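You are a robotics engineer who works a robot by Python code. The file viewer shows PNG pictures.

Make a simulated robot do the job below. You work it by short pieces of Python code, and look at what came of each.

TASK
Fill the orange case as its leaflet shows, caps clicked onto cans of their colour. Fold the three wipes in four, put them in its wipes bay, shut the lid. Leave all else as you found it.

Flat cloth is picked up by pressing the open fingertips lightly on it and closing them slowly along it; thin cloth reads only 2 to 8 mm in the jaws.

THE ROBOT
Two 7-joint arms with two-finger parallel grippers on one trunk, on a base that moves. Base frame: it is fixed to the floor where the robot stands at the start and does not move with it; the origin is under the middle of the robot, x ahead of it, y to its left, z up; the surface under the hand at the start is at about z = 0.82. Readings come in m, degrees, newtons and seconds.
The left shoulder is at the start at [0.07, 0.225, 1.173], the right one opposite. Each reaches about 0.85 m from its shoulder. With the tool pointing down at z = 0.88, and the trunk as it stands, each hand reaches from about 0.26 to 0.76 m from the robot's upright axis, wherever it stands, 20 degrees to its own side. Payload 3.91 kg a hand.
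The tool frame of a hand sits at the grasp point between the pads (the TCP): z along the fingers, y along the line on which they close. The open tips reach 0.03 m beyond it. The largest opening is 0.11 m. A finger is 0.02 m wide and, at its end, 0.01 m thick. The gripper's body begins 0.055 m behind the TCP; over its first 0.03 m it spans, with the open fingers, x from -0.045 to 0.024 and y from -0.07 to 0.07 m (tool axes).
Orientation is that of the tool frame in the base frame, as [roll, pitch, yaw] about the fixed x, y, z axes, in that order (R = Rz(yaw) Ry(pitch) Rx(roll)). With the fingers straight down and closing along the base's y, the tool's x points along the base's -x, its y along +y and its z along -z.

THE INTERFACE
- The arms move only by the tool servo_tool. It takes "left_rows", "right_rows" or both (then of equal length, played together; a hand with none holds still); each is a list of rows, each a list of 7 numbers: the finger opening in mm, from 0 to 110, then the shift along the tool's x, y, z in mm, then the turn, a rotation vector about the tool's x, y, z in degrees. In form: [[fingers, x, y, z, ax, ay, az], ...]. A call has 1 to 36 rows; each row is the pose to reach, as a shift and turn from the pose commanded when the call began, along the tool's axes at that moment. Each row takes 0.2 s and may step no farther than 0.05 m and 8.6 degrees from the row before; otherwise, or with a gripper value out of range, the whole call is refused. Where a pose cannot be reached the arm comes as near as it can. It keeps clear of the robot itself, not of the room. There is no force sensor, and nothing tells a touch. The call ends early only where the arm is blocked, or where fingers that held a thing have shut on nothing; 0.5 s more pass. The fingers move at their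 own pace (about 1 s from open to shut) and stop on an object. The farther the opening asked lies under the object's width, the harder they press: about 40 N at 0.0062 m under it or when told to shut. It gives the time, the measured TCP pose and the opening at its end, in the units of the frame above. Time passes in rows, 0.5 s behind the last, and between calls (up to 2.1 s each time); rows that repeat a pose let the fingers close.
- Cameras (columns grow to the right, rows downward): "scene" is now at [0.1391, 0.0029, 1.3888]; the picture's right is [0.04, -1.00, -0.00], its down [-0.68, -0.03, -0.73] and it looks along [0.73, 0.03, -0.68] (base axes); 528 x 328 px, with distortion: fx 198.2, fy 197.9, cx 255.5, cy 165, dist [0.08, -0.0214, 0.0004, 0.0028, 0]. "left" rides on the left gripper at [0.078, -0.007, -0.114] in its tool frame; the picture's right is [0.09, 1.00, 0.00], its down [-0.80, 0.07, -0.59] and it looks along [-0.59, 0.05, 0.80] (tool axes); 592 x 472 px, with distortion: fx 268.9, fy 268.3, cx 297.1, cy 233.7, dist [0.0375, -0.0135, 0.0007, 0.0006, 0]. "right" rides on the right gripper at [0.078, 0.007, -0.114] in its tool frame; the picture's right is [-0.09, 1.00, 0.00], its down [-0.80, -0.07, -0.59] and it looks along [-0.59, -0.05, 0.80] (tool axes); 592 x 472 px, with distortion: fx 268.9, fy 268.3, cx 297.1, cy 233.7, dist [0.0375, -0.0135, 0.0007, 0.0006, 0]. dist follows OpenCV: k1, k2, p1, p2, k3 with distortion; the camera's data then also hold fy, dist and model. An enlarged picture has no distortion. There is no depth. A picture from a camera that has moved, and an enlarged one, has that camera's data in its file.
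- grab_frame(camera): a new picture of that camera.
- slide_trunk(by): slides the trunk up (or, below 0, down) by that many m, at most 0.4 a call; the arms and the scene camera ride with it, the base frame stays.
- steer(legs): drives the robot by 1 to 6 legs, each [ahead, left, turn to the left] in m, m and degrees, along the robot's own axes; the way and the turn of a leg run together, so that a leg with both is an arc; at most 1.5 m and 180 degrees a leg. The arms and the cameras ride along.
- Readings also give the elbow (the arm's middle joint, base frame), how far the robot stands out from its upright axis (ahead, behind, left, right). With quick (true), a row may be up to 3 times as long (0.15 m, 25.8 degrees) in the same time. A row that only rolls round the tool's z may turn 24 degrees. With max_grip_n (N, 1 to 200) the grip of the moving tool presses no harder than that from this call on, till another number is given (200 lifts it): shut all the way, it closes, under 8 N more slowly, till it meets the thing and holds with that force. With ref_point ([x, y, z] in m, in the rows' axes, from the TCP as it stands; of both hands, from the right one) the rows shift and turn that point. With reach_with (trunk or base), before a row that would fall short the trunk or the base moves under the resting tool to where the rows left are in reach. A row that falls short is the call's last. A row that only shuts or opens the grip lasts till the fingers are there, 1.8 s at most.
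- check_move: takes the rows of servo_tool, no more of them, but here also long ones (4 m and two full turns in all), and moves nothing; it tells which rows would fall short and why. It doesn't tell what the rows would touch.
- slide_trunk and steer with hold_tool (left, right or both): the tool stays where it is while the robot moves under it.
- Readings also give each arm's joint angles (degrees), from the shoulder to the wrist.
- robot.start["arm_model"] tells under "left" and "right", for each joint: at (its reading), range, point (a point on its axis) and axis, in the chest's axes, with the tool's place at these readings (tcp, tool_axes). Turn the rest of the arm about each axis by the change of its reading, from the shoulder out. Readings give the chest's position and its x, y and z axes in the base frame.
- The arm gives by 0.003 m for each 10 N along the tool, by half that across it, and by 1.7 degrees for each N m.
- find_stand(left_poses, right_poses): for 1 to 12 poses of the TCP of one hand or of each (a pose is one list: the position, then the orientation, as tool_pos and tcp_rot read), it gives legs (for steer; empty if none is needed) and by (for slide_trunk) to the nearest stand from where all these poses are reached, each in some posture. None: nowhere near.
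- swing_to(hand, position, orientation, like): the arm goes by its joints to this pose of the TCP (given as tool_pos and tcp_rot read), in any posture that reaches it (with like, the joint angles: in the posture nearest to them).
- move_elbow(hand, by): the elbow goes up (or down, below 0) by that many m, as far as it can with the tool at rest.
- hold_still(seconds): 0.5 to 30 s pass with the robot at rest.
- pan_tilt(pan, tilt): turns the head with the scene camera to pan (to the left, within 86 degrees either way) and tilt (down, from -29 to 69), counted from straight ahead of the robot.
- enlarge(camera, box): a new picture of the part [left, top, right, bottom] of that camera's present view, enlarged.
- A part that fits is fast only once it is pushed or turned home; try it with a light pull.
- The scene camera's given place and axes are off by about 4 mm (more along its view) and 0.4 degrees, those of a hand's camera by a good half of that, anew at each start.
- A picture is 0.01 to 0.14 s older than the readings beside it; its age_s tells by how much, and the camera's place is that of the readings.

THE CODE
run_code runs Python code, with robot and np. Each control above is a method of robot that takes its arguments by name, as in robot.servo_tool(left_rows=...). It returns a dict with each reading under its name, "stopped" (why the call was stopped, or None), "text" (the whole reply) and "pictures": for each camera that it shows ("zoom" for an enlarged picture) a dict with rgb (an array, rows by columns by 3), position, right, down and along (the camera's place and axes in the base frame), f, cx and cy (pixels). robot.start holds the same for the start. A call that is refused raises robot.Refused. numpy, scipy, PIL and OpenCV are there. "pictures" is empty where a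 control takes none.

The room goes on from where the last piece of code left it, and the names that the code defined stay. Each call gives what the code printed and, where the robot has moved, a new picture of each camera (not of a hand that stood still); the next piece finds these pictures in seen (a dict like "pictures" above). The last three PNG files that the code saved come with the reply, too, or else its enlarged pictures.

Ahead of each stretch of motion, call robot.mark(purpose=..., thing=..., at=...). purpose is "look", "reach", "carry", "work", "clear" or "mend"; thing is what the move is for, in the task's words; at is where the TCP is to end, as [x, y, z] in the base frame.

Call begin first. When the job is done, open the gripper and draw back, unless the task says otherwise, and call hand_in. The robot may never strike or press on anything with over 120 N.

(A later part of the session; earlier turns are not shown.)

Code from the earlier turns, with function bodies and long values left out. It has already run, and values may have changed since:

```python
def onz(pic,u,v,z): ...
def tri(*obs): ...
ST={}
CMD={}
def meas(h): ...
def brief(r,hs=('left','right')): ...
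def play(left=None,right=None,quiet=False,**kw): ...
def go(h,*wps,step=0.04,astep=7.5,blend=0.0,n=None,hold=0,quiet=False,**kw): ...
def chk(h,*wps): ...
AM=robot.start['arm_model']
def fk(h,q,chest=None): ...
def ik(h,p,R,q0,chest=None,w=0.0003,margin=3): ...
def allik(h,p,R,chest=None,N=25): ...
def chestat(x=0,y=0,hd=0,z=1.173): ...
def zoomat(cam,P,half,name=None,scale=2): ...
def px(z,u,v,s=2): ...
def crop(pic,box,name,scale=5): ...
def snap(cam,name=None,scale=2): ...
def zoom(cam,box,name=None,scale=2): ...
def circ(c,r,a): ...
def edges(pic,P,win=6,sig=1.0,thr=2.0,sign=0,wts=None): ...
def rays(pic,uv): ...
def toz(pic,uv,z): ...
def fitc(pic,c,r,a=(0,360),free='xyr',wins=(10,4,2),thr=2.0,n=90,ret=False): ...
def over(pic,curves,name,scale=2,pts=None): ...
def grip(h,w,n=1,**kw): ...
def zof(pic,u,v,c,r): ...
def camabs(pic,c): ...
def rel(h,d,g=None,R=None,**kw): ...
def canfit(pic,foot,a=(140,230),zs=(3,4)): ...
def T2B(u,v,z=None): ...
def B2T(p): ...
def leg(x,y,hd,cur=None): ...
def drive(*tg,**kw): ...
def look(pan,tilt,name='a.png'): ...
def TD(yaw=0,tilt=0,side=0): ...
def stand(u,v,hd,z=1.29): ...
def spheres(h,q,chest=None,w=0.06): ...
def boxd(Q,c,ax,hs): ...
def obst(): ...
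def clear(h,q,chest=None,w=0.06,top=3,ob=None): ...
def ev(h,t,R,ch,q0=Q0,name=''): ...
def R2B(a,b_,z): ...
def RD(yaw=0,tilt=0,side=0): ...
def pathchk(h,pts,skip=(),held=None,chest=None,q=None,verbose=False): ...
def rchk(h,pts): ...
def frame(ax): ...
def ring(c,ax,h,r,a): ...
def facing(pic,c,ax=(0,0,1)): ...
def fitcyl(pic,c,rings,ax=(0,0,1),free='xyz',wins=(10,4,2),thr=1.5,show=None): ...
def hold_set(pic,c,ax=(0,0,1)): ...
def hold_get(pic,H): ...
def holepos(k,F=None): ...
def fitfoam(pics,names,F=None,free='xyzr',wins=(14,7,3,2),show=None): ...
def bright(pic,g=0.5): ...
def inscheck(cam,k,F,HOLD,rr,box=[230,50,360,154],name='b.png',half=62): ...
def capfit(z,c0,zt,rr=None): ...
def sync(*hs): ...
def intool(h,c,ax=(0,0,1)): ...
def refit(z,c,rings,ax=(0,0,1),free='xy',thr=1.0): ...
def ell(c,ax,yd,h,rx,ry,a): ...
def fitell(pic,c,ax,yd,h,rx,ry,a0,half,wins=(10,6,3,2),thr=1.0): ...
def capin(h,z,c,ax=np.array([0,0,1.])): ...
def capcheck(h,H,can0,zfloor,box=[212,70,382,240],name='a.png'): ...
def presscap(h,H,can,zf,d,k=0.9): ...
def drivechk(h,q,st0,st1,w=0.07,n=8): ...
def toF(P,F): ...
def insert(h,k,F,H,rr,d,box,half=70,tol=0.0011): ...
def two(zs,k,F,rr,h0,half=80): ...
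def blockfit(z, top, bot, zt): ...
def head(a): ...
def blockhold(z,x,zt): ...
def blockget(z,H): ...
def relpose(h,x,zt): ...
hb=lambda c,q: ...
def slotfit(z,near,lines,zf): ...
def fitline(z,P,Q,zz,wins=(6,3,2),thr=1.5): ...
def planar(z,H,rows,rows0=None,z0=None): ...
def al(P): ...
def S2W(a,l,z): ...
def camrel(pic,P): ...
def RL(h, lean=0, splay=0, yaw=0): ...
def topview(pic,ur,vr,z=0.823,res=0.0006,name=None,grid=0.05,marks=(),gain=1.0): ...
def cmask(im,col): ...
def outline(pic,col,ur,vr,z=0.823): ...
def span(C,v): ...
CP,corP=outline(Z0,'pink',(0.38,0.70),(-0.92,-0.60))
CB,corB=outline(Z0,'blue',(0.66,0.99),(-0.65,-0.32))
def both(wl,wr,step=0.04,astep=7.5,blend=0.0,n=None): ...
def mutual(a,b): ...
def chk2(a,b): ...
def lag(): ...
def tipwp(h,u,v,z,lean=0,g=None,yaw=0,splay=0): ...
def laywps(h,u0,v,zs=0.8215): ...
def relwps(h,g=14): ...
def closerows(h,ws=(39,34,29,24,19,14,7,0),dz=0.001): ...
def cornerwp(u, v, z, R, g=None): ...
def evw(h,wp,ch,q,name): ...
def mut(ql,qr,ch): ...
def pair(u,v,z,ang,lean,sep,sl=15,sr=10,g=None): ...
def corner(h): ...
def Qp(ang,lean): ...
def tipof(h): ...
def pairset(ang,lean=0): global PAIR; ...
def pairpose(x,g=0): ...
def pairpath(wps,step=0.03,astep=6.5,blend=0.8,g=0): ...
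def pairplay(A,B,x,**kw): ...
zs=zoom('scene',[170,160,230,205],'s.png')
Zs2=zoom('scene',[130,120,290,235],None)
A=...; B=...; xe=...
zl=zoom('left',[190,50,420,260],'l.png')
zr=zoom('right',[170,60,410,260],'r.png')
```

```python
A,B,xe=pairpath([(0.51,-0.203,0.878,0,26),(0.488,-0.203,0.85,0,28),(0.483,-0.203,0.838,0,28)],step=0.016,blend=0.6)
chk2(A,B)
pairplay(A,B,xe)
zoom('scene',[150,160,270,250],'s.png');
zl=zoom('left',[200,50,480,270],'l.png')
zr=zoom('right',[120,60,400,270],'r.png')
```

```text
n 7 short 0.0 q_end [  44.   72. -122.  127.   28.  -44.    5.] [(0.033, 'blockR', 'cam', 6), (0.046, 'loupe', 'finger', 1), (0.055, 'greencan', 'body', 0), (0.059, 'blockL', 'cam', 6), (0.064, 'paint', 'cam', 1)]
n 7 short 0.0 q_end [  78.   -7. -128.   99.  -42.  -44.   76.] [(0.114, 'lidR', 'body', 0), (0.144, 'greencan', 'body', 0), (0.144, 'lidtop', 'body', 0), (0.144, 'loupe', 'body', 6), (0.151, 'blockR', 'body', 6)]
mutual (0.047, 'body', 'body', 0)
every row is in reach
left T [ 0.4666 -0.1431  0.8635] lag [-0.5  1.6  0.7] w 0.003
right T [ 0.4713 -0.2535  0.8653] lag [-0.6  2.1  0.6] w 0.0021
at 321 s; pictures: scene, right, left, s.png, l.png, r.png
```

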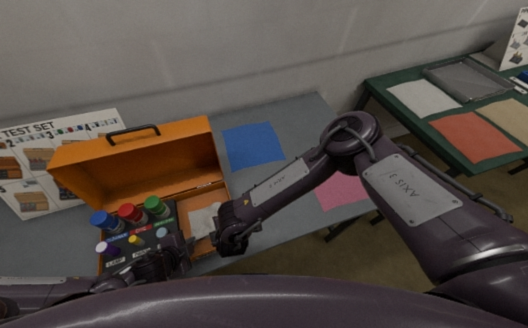

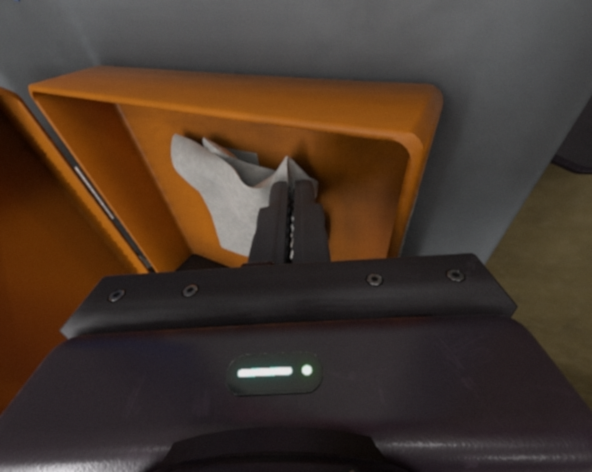

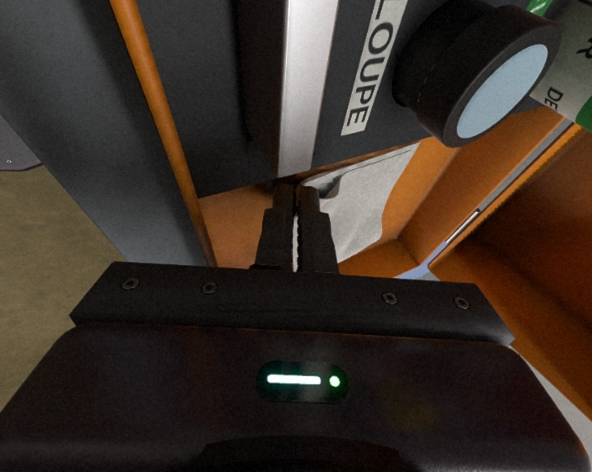

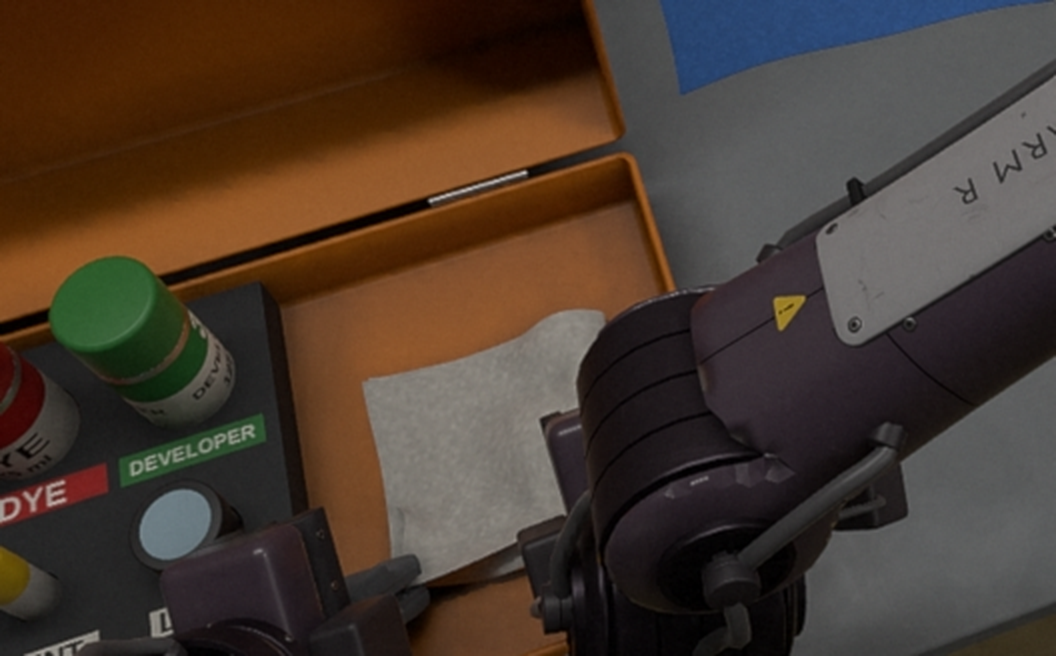

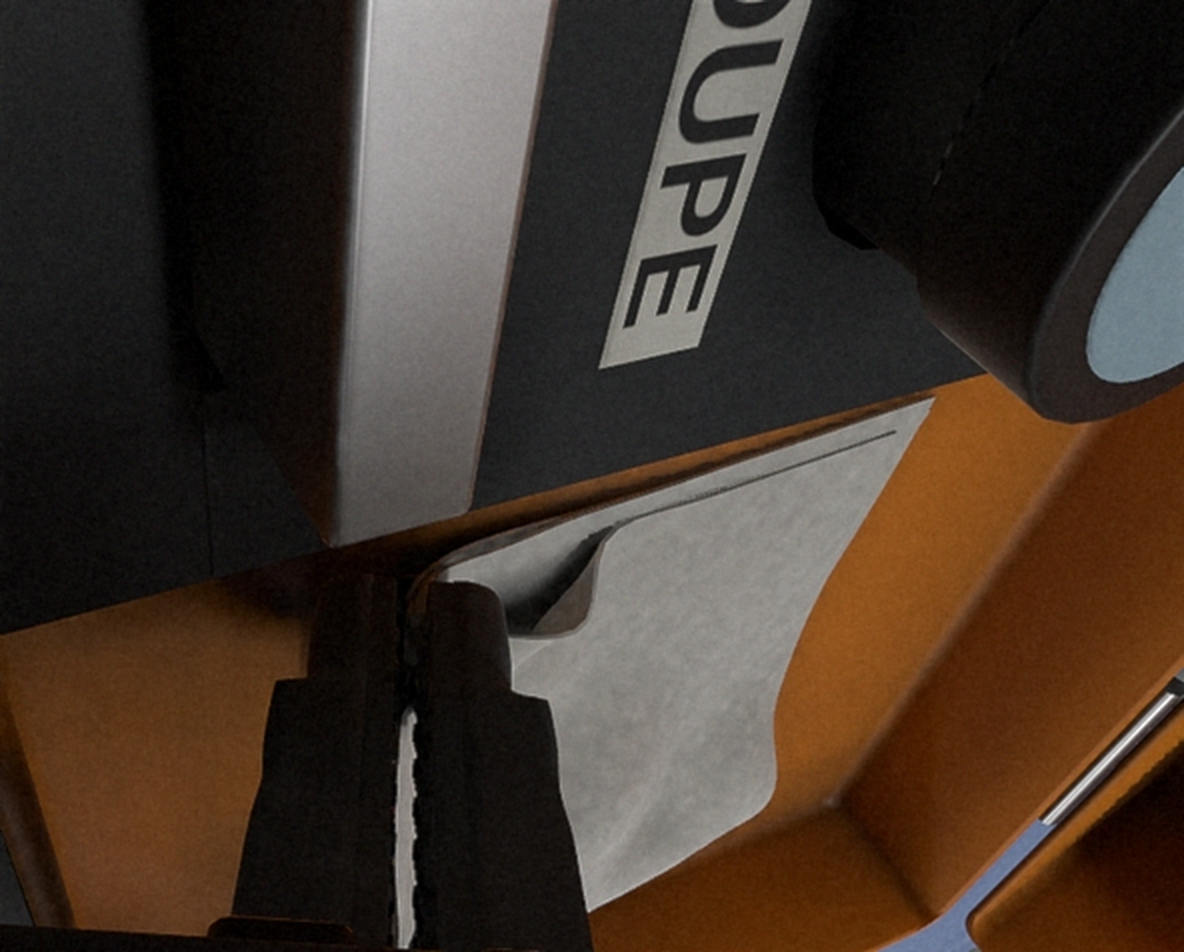

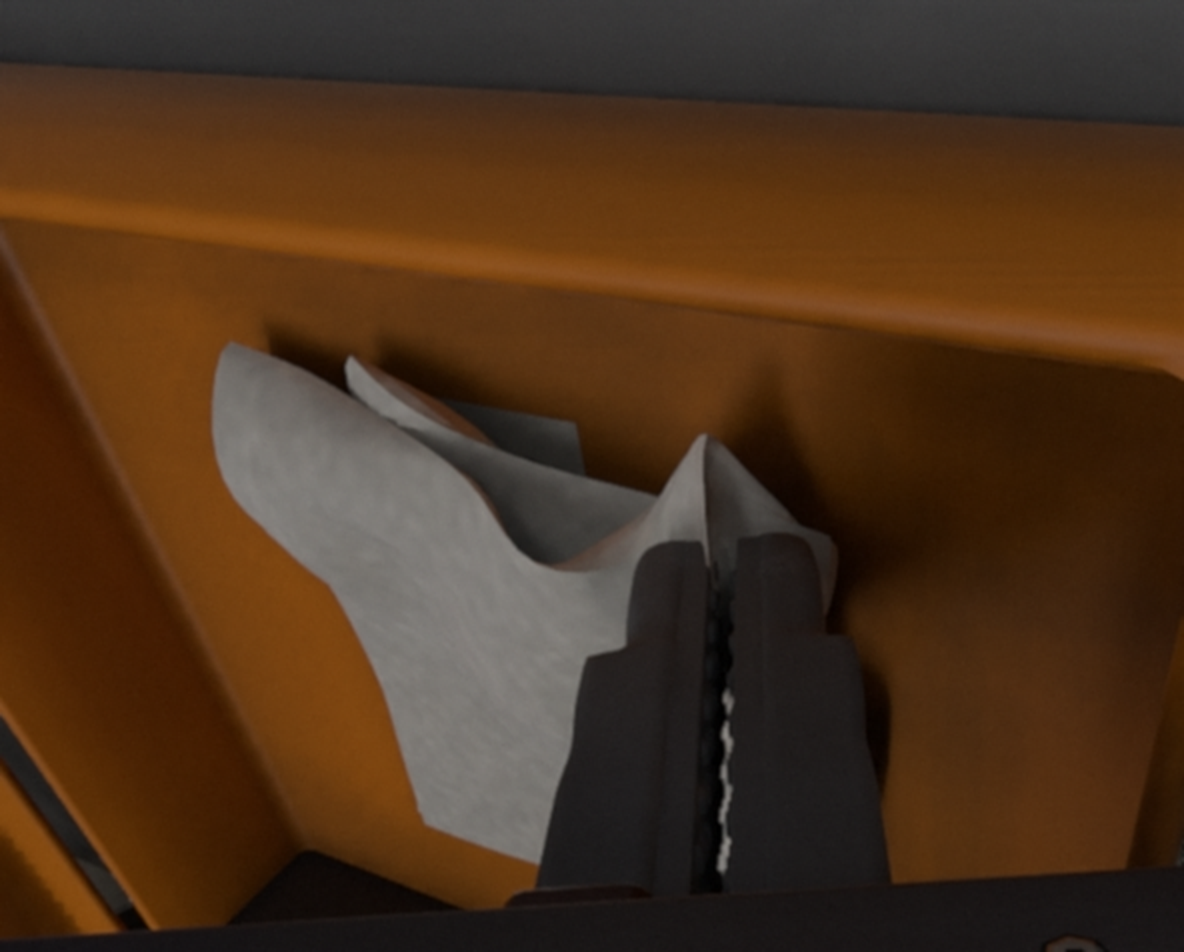

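```python
robot.mark(purpose='clear',thing='white wipe in the bay',at=list(T2B(0.44,-0.14,0.95)))
play(left=[(*CMD['left'],13)],right=[(*CMD['right'],13)],quiet=True)
A,B,xe=pairpath([(0.470,-0.203,0.853,0,28),(0.458,-0.203,0.885,0,24),(0.46,-0.203,0.925,0,14)],step=0.02,blend=0.4,g=13)
n=len(A);gs=[13 if i<3 else 13+(44-13)*(i-2)/(n-3) for i in range(n)]
A=[(p,R,g) for (p,R,_),g in zip(A,gs)];B=[(p,R,g) for (p,R,_),g in zip(B,gs)]
chk2(A,B)
pairplay(A,B,xe)
zoom('scene',[150,160,270,250],'s.png');
zl=zoom('left',[200,50,480,270],'l.png')
zr=zoom('right',[120,60,400,270],'r.png')
```

```text
n 6 short 0.0026 q_end [ 43.  88. -92. 143. -28. -39.  43.] [(0.041, 'blockR', 'cam', 0), (0.056, 'loupe', 'finger', 0), (0.065, 'blockL', 'cam', 0), (0.076, 'paint', 'cam', 0), (0.096, 'greencan', 'body', 0)]
n 6 short 0.0 q_end [  85.   -2. -111.  107.  -63.  -24.   85.] [(0.149, 'loupe', 'body', 0), (0.154, 'blockR', 'body', 0), (0.163, 'lidR', 'finger', 0), (0.168, 'greencan', 'body', 0), (0.189, 'lidtop', 'body', 5)]
mutual (0.047, 'body', 'body', 0)
every row is in reach
left T [ 0.4501 -0.1458  0.9526] lag [-0.2 -1.2 -0.3] w 0.0439
right T [ 0.4541 -0.2563  0.9538] lag [-1.3 -0.7  0.1] w 0.0439
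at 325 s; pictures: scene, right, left, s.png, l.png, r.png
```

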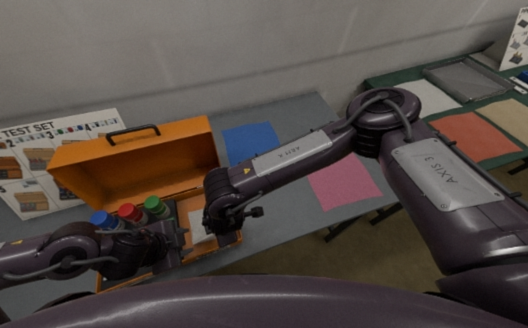

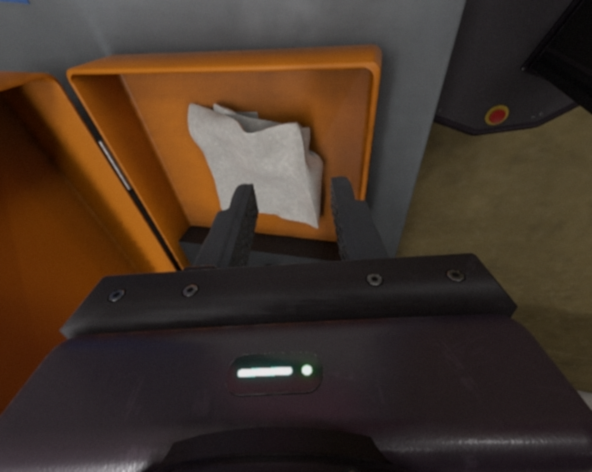

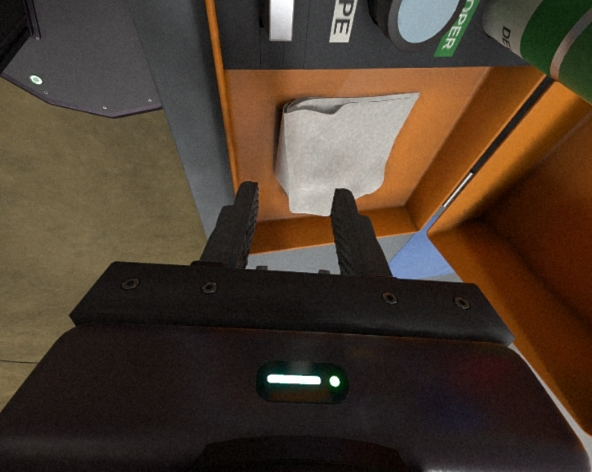

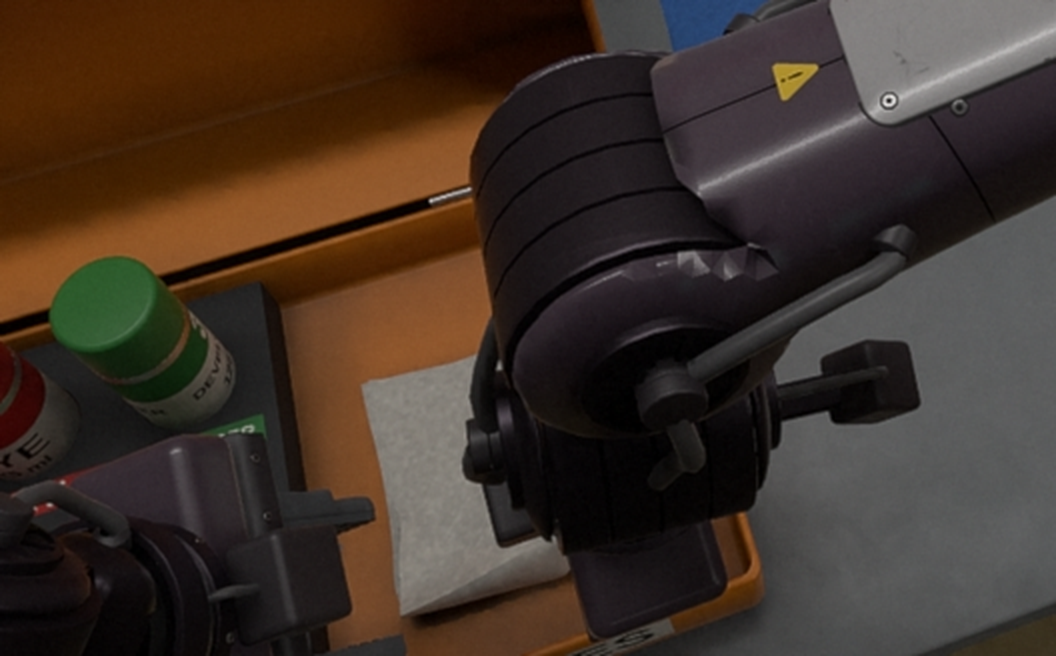

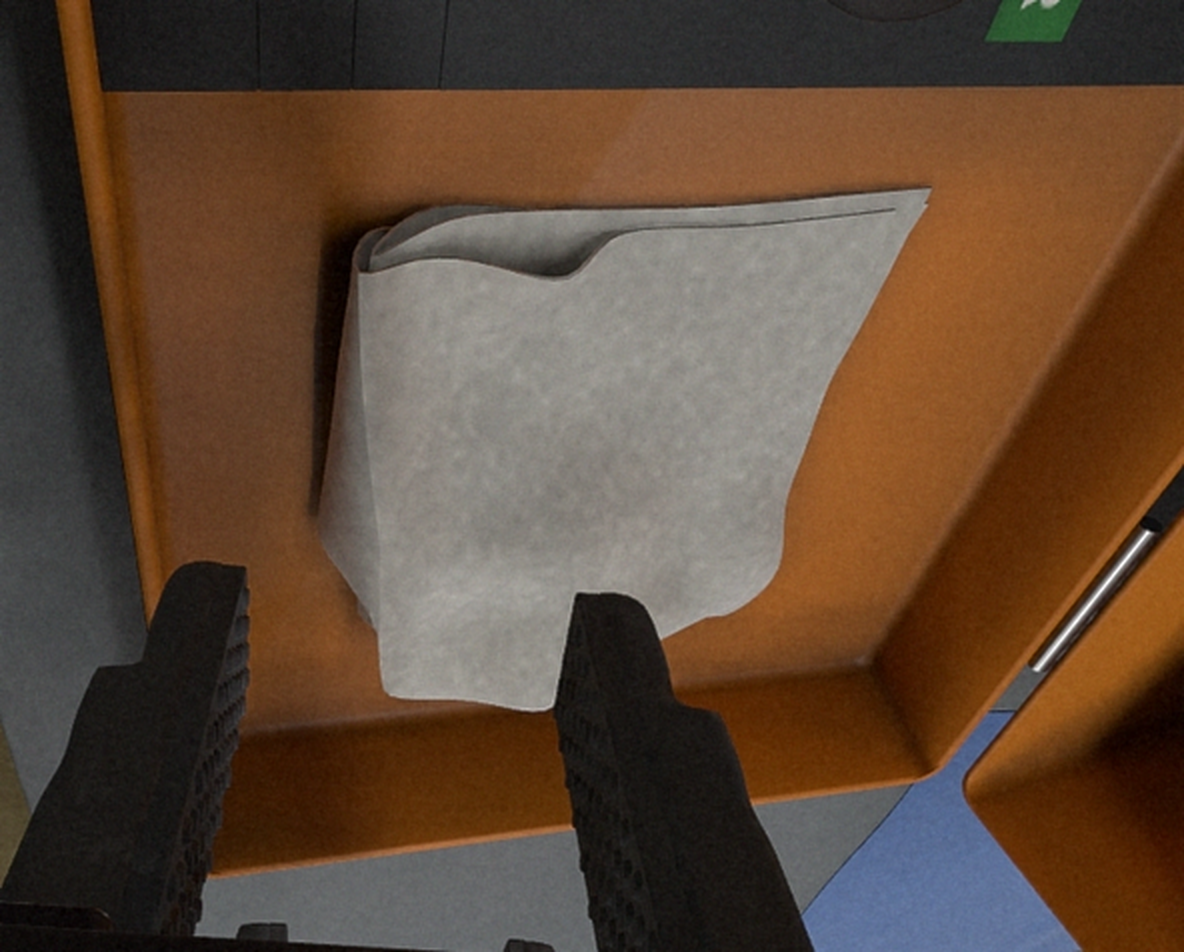

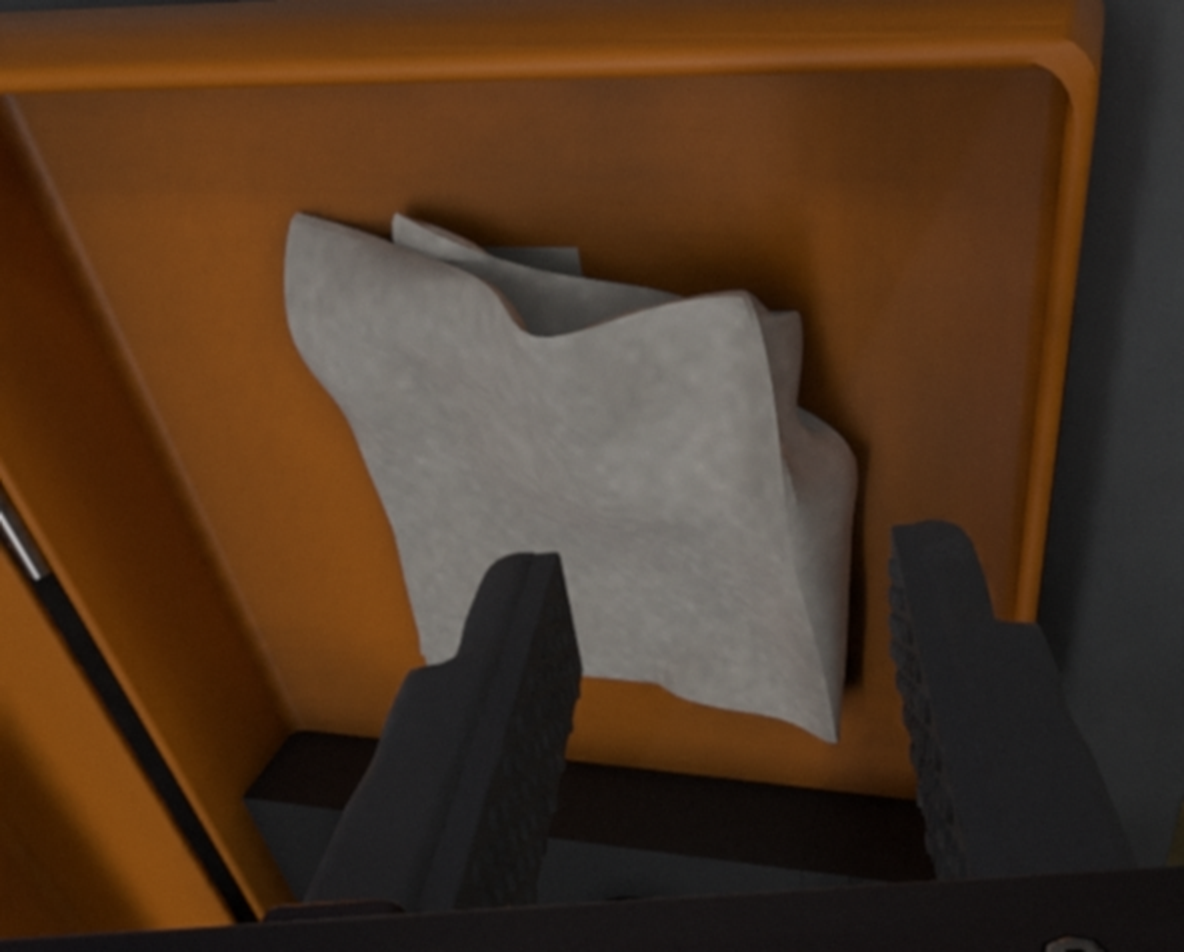

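```python
for nm,obs in [('near R',[px(zl,385,693),px(zr,750,293)]),('near L',[px(zl,359,273),px(zr,835,742)]),('far R',[px(zl,725,615),px(zr,297,213)]),('wave',[px(zl,545,710),px(zr,535,336)]),('bulge',[px(zl,318,520),px(zr,857,470)])]:
    P,e=tri(*obs);print(nm,np.round(B2T(P),3),e)
print('far L',B2T(onz(*px(zl,930,188),0.828)),'low far R',B2T(onz(*px(zr,397,213),0.833)))
```

```text
near R [ 0.477 -0.264  0.848] [0.8, 0.8]
near L [ 0.466 -0.15   0.845] [0.9, 0.9]
far R [ 0.582 -0.271  0.827] [0.2, 0.2]
wave [ 0.516 -0.261  0.862] [0.3, 0.3]
bulge [ 0.461 -0.219  0.831] [0.5, 0.5]
far L [ 0.5855 -0.1466  0.828 ] low far R [ 0.5545 -0.2734  0.833 ]
at 325 s; pictures: none, as the robot has not moved
```

```python
def midline(C,cor):
    e=((cor['NL']-cor['NR'])+(cor['FL']-cor['FR']))/2;ang=np.degrees(np.arctan2(-e[0],e[1]))
    c=np.mean(list(cor.values()),0);a_=np.radians(ang);eu=np.array([np.cos(a_),np.sin(a_)]);ev_=np.array([-np.sin(a_),np.cos(a_)])
    L=np.stack([(C-c)@eu,(C-c)@ev_],1)
    print('centre',c,'ang',round(ang,2))
    for s in(0.115,0.09,0.05,0.025,0,-0.025,-0.05,-0.09,-0.115):
        n_,f_=span(L,s);print(f'  {s:6.3f} near {n_*1000:6.1f} far {f_*1000:6.1f} far-near {1000*(f_+n_):5.1f}')
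    return c,ang
cP,aP=midline(CP,corP);cB,aB=midline(CB,corB)
for st in [(0.13,-0.56,-20,1.337),(0.12,-0.60,-15,1.337)]:
    ch=stand(*st);print(st);ql=np.array([80,20,-117,90,-60,-5,50.]);qr=np.array([80,20,-117,90,-60,-5,70.])
    for nm,args in [('pinch1',(0.538,-0.753,0.822,-3.5,0,0.18,0,0)),('top',(0.42,-0.75,0.94,0,0,0.18,0,0)),('end',(0.555,-0.75,0.831,0,-30,0.18,0,0)),('off',(0.59,-0.75,0.86,0,-30,0.18,0,0)),('pinch2',(0.51,-0.75,0.824,-90,0,0.1,7,18)),('up',(0.5,-0.72,0.99,-55,0,0.1,7,18)),('up2',(0.5,-0.6,0.99,0,8,0.1,7,18))]:
        L,R_=pair(*args);ql=evw('left',L,ch,ql,'L '+nm);qr=evw('right',R_,ch,qr,'R '+nm);print('     ',mut(ql,qr,ch))
ch=stand(0.13,-0.25,-20,1.337)
for nm,args in [('bay top',(0.63,-0.21,0.94,0,19,0.1,7,18)),('bay end',(0.485,-0.21,0.845,0,28,0.1,7,18))]:
    L,R_=pair(*args);ql=evw('left',L,ch,ql,'L '+nm);qr=evw('right',R_,ch,qr,'R '+nm);print('     ',mut(ql,qr,ch))
```

```text
centre [ 0.5339 -0.7535] ang -3.44
   0.115 near -124.2 far   96.4 far-near -27.7
   0.090 near -119.9 far  126.2 far-near   6.3
   0.050 near -117.6 far  128.3 far-near  10.7
   0.025 near -118.3 far  131.7 far-near  13.4
   0.000 near -119.2 far  132.7 far-near  13.5
  -0.025 near -118.3 far  131.1 far-near  12.8
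  -0.050 near -117.9 far  127.9 far-near  10.0
  -0.090 near -120.8 far  124.5 far-near   3.7
  -0.115 near -124.0 far  125.1 far-near   1.1
centre [ 0.8122 -0.4769] ang -3.44
   0.115 near -123.9 far   86.1 far-near -37.8
   0.090 near -119.6 far  125.2 far-near   5.6
   0.050 near -117.1 far  128.2 far-near  11.1
   0.025 near -118.3 far  131.5 far-near  13.2
   0.000 near -119.2 far  133.0 far-near  13.8
  -0.025 near -118.6 far  131.4 far-near  12.8
  -0.050 near -117.7 far  127.9 far-near  10.2
  -0.090 near -120.9 far  123.4 far-near   2.5
  -0.115 near -124.0 far  124.9 far-near   0.9
(0.13, -0.56, -20, 1.337)
  L pinch1   [  73.   15. -111.   82.  -63.  -12.   83.] OK  margin 21 [(0.172, 'lidtop', 'upper')]
  R pinch1   [  83.   21. -125.   80.  -52.   -0.   44.] OK  margin 22 [(0.462, 'wall', 'body')]
      (0.064, 'j5', 'j5')
  L top      [  81.   14. -103.  113.  -79.  -13.  118.] OK  margin 5 [(0.202, 'lidtop', 'upper')]
  R top      [  99.   41. -123.  119.  -63.   -6.   54.] OK  margin 21 [(0.527, 'lidR', 'body')]
      (0.061, 'j5', 'j5')
  L end      [  78.    3. -129.   51.  -60.   42.   73.] OK  margin 18 [(0.221, 'lidtop', 'upper')]
  R end      [  72.  -12. -144.   22.  -76.   46.   18.] short 0.014 5.7 margin 3 [(0.371, 'wall', 'j5')]
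      (-0.002, 'j5', 'j5')
  L off      [  81.   -0. -134.   45.  -61.   51.   70.] OK  margin 13 [(0.24, 'lidtop', 'upper')]
  R off      [  76.  -13. -144.   23.  -76.   48.   19.] short 0.021 8.8 margin 3 [(0.357, 'wall', 'j5')]
      (-0.006, 'j5', 'j5')
  L pinch2   [  88.  -12. -144.   62.  -37.   27.   16.] OK  margin 3 [(0.307, 'lidtop', 'upper')]
  R pinch2   [  67.   33. -113.  107.  -46.  -42.  133.] OK  margin 34 [(0.423, 'lidR', 'body')]
      (0.046, 'j5', 'j5')
  L up       [ 111.   12. -127.  100.  -49.   20.   52.] OK  margin 20 [(0.307, 'lidR', 'cam')]
  R up       [  88.   44. -103.  127.  -63.  -17.  113.] OK  margin 17 [(0.462, 'lidR', 'body')]
      (0.049, 'body', 'body')
  L up2      [ 116.   37. -133.  135.  -53.  -12.  108.] OK  margin 9 [(0.229, 'lidR', 'cam')]
  R up2      [  91.   25. -105.  112.  -56.   -4.   64.] OK  margin 28 [(0.362, 'lidR', 'body')]
      (0.049, 'body', 'body')
(0.12, -0.6, -15, 1.337)
  L pinch1   [  74.   16. -112.   82.  -62.  -12.   78.] OK  margin 22 [(0.19, 'lidtop', 'upper')]
  R pinch1   [  82.   23. -123.   83.  -53.   -3.   50.] OK  margin 24 [(0.462, 'wall', 'body')]
      (0.064, 'j5', 'j5')
  L top      [  83.   17. -105.  115.  -78.  -13.  113.] OK  margin 6 [(0.214, 'lidtop', 'upper')]
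  R top      [  97.   41. -121.  121.  -64.   -8.   62.] OK  margin 20 [(0.527, 'lidR', 'body')]
      (0.062, 'j5', 'j5')
  L end      [  79.   -1. -135.   49.  -57.   47.   71.] OK  margin 12 [(0.244, 'lidR', 'cam')]
  R end      [  72.  -11. -144.   23.  -76.   49.   23.] short 0.010 4.0 margin 3 [(0.365, 'wall', 'j5')]
      (-0.004, 'j5', 'j5')
  L off      [  82.   -4. -141.   43.  -57.   57.   69.] OK  margin 6 [(0.241, 'lidR', 'cam')]
  R off      [  77.  -11. -144.   24.  -76.   50.   23.] short 0.017 7.1 margin 3 [(0.349, 'wall', 'j5')]
      (-0.008, 'j5', 'j5')
  L pinch2   [  88.  -13. -144.   63.  -38.   27.   11.] OK  margin 3 [(0.319, 'lidtop', 'upper')]
  R pinch2   [  66.   29. -112.  107.  -50.  -44.  142.] OK  margin 30 [(0.423, 'lidR', 'body')]
      (0.037, 'j5', 'j5')
  L up       [ 111.   12. -128.  100.  -49.   20.   47.] OK  margin 19 [(0.307, 'lidR', 'cam')]
  R up       [  87.   41. -102.  128.  -65.  -20.  122.] OK  margin 16 [(0.462, 'lidR', 'body')]
      (0.049, 'body', 'body')
  L up2      [ 117.   41. -134.  134.  -52.  -11.   98.] OK  margin 10 [(0.229, 'lidR', 'cam')]
  R up2      [  90.   23. -104.  112.  -57.   -6.   70.] OK  margin 27 [(0.362, 'lidR', 'body')]
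      (0.049, 'body', 'body')
  L bay top  [ 112.   55. -144.  121.  -42.  -23.   73.] OK  margin 3 [(0.034, 'lidtop', 'body')]
  R bay top  [  85.    2. -110.   81.  -44.   -8.   55.] OK  margin 25 [(0.017, 'lidR', 'body')]
      (0.049, 'body', 'body')
  L bay end  [  74.   56. -144.  128.    4.  -64.   41.] OK  margin 3 [(0.198, 'lidtop', 'upper')]
  R bay end  [  76.    8. -128.  104.  -20.  -39.   51.] OK  margin 19 [(0.156, 'lidR', 'finger')]
      (0.049, 'body', 'body')
at 325 s; pictures: none, as the robot has not moved
```

```python
def scan(seq,stands,q0l=[80,20,-117,90,-60,-5,60.],q0r=[80,20,-117,90,-60,-5,60.],top=6):
    out=[]
    for st in stands:
        ch=stand(*st);q={'left':np.array(q0l),'right':np.array(q0r)};bad=0;worst=(999,);cl=(9,)
        for nm,args in seq:
            for h,wp in zip(('left','right'),pair(*args)):
                q[h],e,a_=ik(h,wp[0],wp[1],q[h],ch,w=0.0001);bad=max(bad,e+a_/500)
                rg=np.array(AM[h]['range']);mg=np.minimum(q[h]-rg[:,0],rg[:,1]-q[h]);mg[2]+=15;mg[3]=min(mg[3],q[h][3]-20)
                worst=min(worst,(round(mg.min()),h[0],nm,int(mg.argmin())+1))
                c_=clear(h,q[h],ch,w=0.01,top=1)[0];cl=min(cl,c_+(nm,))
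        out.append((round(bad,3),-worst[0],st,worst,cl))
    for o in sorted(out)[:top]: print(o)
seqP=[('pinch1',(0.538,-0.753,0.822,-3.5,0,0.18,0,0)),('top',(0.425,-0.74,0.94,0,0,0.18,0,0)),('end',(0.555,-0.74,0.831,0,-24,0.18,0,0)),('off',(0.585,-0.74,0.86,0,-20,0.18,0,0)),('pinch2',(0.51,-0.74,0.824,-90,0,0.1,7,18)),('up',(0.5,-0.72,0.99,-55,0,0.1,7,18))]
scan(seqP,[(u,v,hd,z) for u in(0.13,0.16) for v in(-0.58,-0.64) for hd in(-8,-16) for z in(1.337,1.28)],top=16)
```

```text
(np.float64(0.0), -9, (0.13, -0.64, -16, 1.337), (9, 'l', 'top', 5), (0.19, 'lidtop', 'upper', 'pinch1'))
(np.float64(0.0), -9, (0.13, -0.64, -8, 1.337), (9, 'l', 'top', 5), (0.204, 'lidtop', 'upper', 'pinch1'))
(np.float64(0.0), -8, (0.16, -0.64, -16, 1.337), (8, 'l', 'top', 5), (0.17, 'lidtop', 'upper', 'pinch1'))
(np.float64(0.0), -7, (0.13, -0.58, -16, 1.337), (7, 'l', 'top', 5), (0.183, 'lidtop', 'upper', 'pinch1'))
(np.float64(0.0), -6, (0.16, -0.64, -8, 1.337), (6, 'r', 'up', 4), (0.182, 'lidtop', 'upper', 'pinch1'))
(np.float64(0.0), -6, (0.16, -0.58, -16, 1.337), (6, 'l', 'top', 5), (0.163, 'lidtop', 'upper', 'pinch1'))
(np.float64(0.0), -3, (0.13, -0.64, -16, 1.28), (3, 'r', 'pinch2', 7), (0.165, 'lidtop', 'upper', 'pinch1'))
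(np.float64(0.0), -3, (0.13, -0.64, -8, 1.28), (3, 'r', 'pinch2', 7), (0.181, 'lidtop', 'upper', 'pinch1'))
(np.float64(0.0), -3, (0.13, -0.58, -16, 1.28), (3, 'l', 'top', 5), (0.158, 'lidtop', 'upper', 'pinch1'))
(np.float64(0.0), -3, (0.13, -0.58, -8, 1.28), (3, 'l', 'pinch2', 2), (0.177, 'lidtop', 'upper', 'pinch1'))
(np.float64(0.0), -3, (0.13, -0.58, -8, 1.337), (3, 'l', 'pinch2', 2), (0.202, 'lidtop', 'upper', 'pinch1'))
(np.float64(0.0), -3, (0.16, -0.64, -16, 1.28), (3, 'r', 'pinch2', 7), (0.146, 'lidtop', 'upper', 'pinch1'))
(np.float64(0.0), -3, (0.16, -0.58, -16, 1.28), (3, 'l', 'top', 5), (0.138, 'lidtop', 'upper', 'pinch1'))
(np.float64(0.0), -3, (0.16, -0.58, -8, 1.337), (3, 'l', 'pinch2', 2), (0.178, 'lidtop', 'upper', 'pinch1'))
(np.float64(0.007), -3, (0.16, -0.64, -8, 1.28), (3, 'r', 'pinch2', 7), (0.158, 'lidtop', 'upper', 'pinch1'))
(np.float64(0.02), -3, (0.16, -0.58, -8, 1.28), (3, 'l', 'top', 5), (0.153, 'lidtop', 'upper', 'pinch1'))
at 325 s; pictures: none, as the robot has not moved
```

```python
STP=(0.135,-0.62,-15,1.337)
for h in('left','right'): drivechk(h,ST[h+'_joint angles'],(0.1317,-0.2476,-19.7,1.337),STP)
robot.mark(purpose='reach',thing='pink wipe, both ends of its middle line',at=list(T2B(0.543,-0.665,0.852)))
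drive(STP[:3]);sync('left','right');lag()
Z1=zoom('scene',[160,130,360,255],'s.png')
topview(Z1,(0.35,0.75),(-0.95,-0.55),name='t.png',res=0.0005);
```

```text
[(0.166, 'lidR', 'finger'), (0.171, 'lidR', 'finger'), (0.174, 'lidR', 'finger'), (0.188, 'lidR', 'finger')] ends [ 0.4377 -0.4891  0.955 ]
[(0.159, 'lidR', 'finger'), (0.163, 'lidR', 'finger'), (0.167, 'lidR', 'finger'), (0.181, 'lidR', 'finger')] ends [ 0.4513 -0.5993  0.9562]
legs [[0.1141, -0.3547, 4.7]] took 2.9 at [ 0.1353 -0.6295] -14.8 stopped None
left T [ 0.443  -0.4988  0.9524] lag [0. 0. 0.] w 0.0439
right T [ 0.4563 -0.6086  0.9541] lag [0. 0. 0.] w 0.0439
at 328 s; pictures: scene, right, left, s.png, t.png
```

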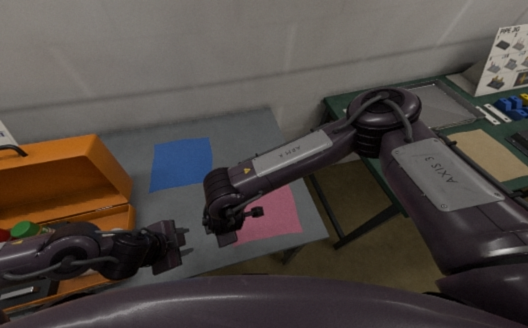

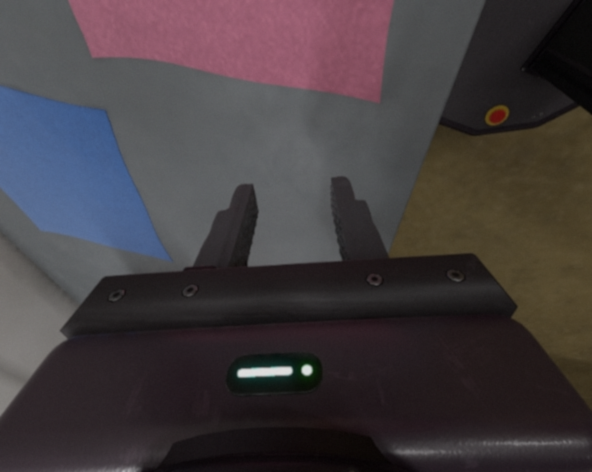

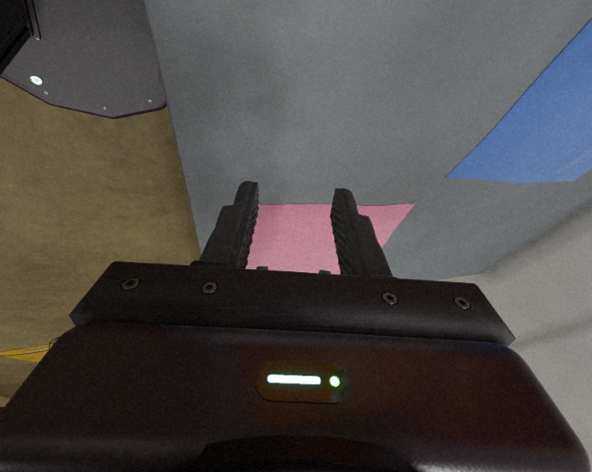

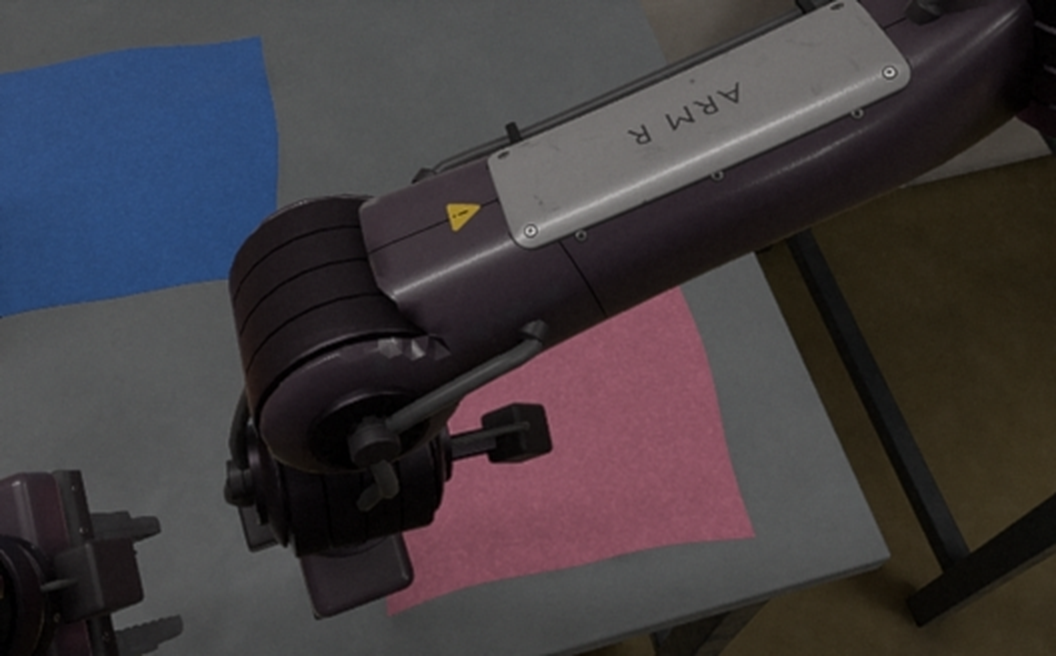

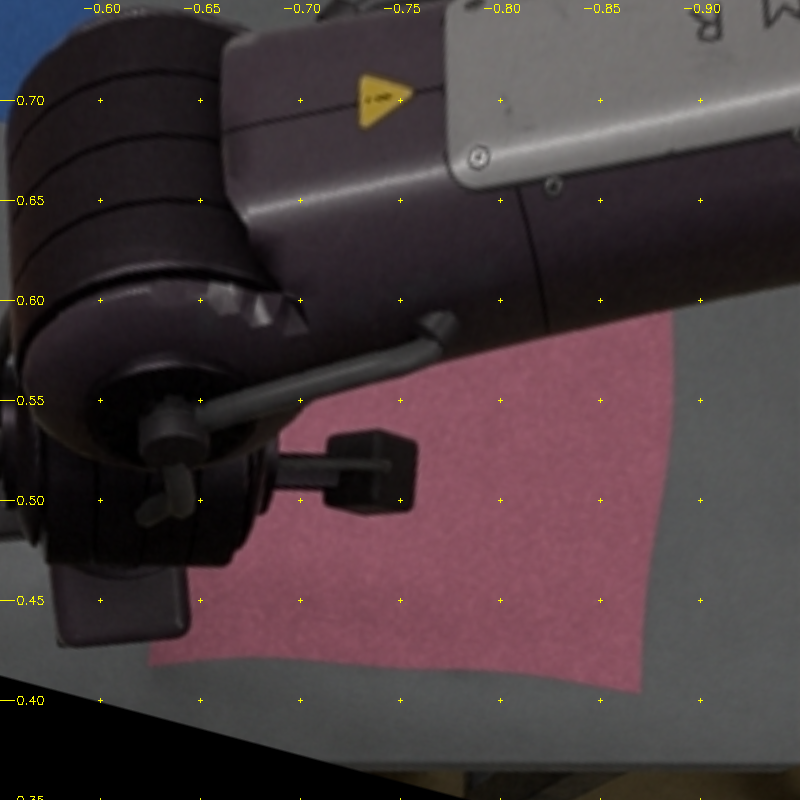

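```python
uP,vP,angP=0.5385,-0.759,-3.44
def hov(u,v,ang,z,g=44,sep=0.18): return pair(u,v,z,ang,0,sep,0,0,g)
L1,R1=hov(uP-0.01,vP+0.02,angP,0.885);L2,R2=hov(uP,vP,angP,0.845)
a,b=both([L1,L2],[R1,R2],blend=0.7)
chk2(a,b)
play(left=a,right=b,quiet=True);lag()
for h in('left','right'):
    p=robot.grab_frame(camera=h)['pictures'][h]
    topview(p,(0.38,0.70),(-0.93,-0.59),name=h+'_t.png',res=0.0005,marks=[B2T(meas(h)[0])[:2]])
```

```text
n 8 short 0.0 q_end [  69.   23. -101.   91.  -71.  -20.   78.] [(0.165, 'lidtop', 'upper', 5), (0.166, 'lidR', 'upper', 6), (0.223, 'handle', 'upper', 3), (0.242, 'lidback', 'upper', 6), (0.304, 'greencan', 'upper', 2)]
n 8 short 0.0 q_end [  84.   24. -121.   90.  -57.   -6.   55.] [(0.332, 'lidR', 'body', 0), (0.342, 'lidtop', 'body', 0), (0.388, 'lidback', 'body', 0), (0.461, 'wall', 'body', 7), (0.482, 'handle', 'body', 0)]
mutual (0.049, 'body', 'body', 0)
every row is in reach
left T [ 0.5436 -0.6679  0.875 ] lag [-0.4  1.3  0. ] w 0.0439
right T [ 0.5334 -0.8471  0.8757] lag [0.  1.7 0.7] w 0.0439
at 330 s; pictures: scene, right, left, left_t.png, right_t.png
```

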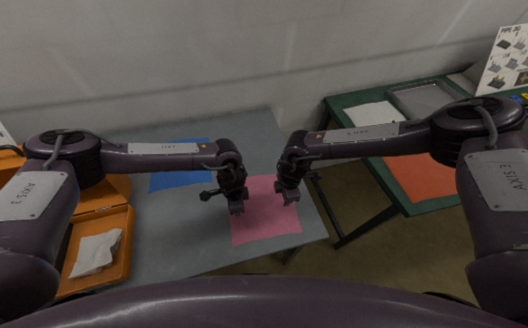

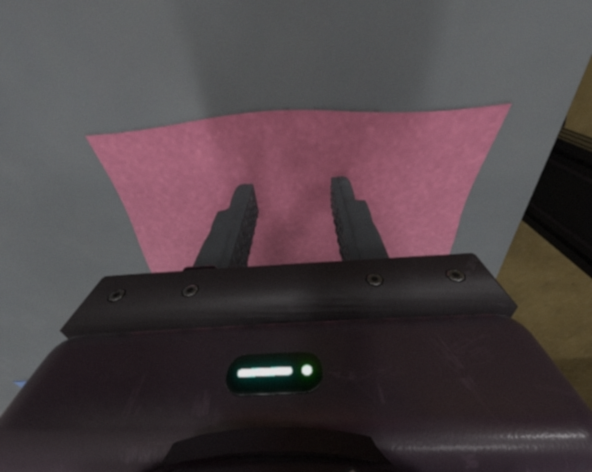

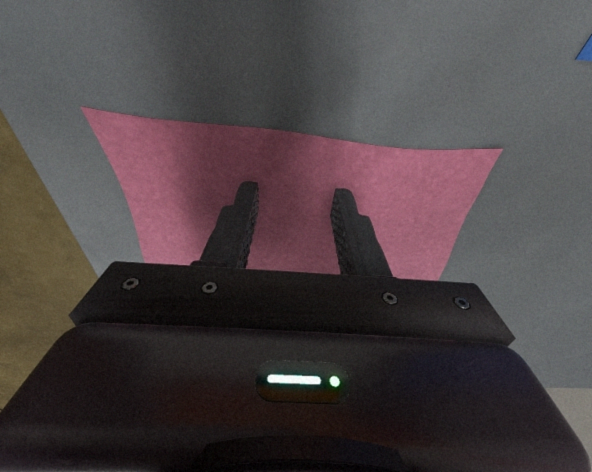

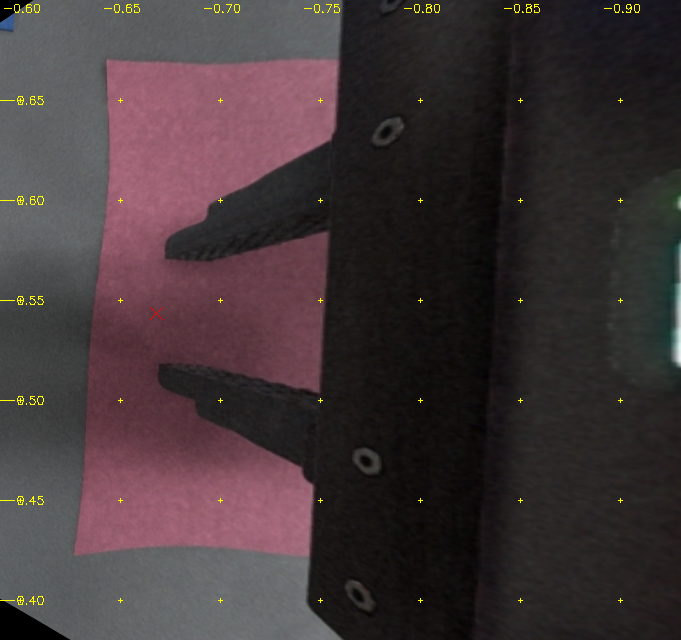

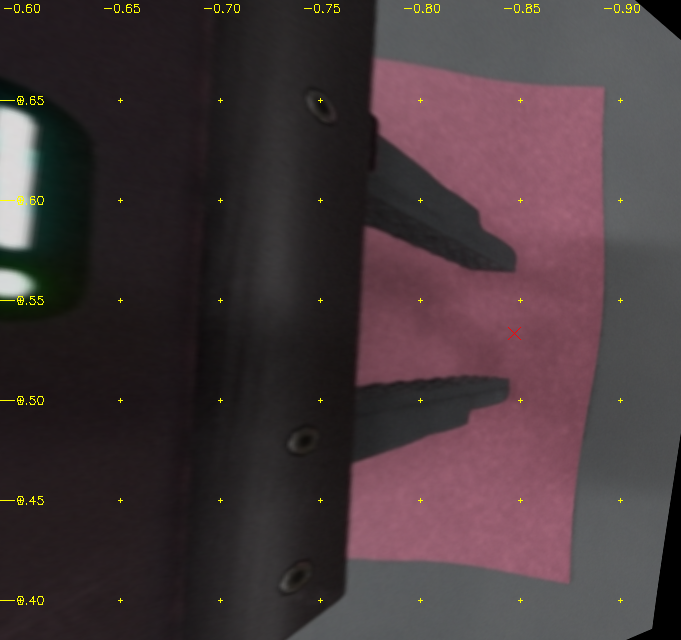

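```python
def press_close(dl=(0,0),dr=(0,0),zt=0.8198):
    wl=[];wr=[]
    for h,d,w in(('left',dl,wl),('right',dr,wr)):
        p,R=CMD[h];p=p+T2B(d[0],d[1],0)
        w+=[(np.array([p[0],p[1],zt+0.038]),None,44),(np.array([p[0],p[1],zt+0.03]),None,44)]
    a,b=both(wl,wr,n=3);play(left=a,right=b,quiet=True);lag()
    robot.mark(purpose='work',thing='pinch the wipe along its middle line',at=list(CMD['left'][0]))
    ws=(38,32,26,20,14,7,0);t0=ST['time']
    play(left=closerows('left',ws,0.0007),right=closerows('right',ws,0.0007),quiet=True,max_grip_n=20);lag();print(ST['time']-t0)
press_close((0.0005,-0.002),(-0.0018,-0.003))
zoom('scene',[190,150,340,250],'s.png');
```

```text
left T [ 0.5446 -0.67    0.8514] lag [0.1 1.2 1.6] w 0.0439
right T [ 0.5317 -0.8511  0.8511] lag [0.3 0.7 1.3] w 0.0439
left T [ 0.5451 -0.6705  0.8514] lag [0.7 0.8 2.3] w 0.0021
right T [ 0.532  -0.8503  0.851 ] lag [0.5 1.6 1.9] w 0.0018
14.199999999999989
at 346 s; pictures: scene, right, left, s.png
```

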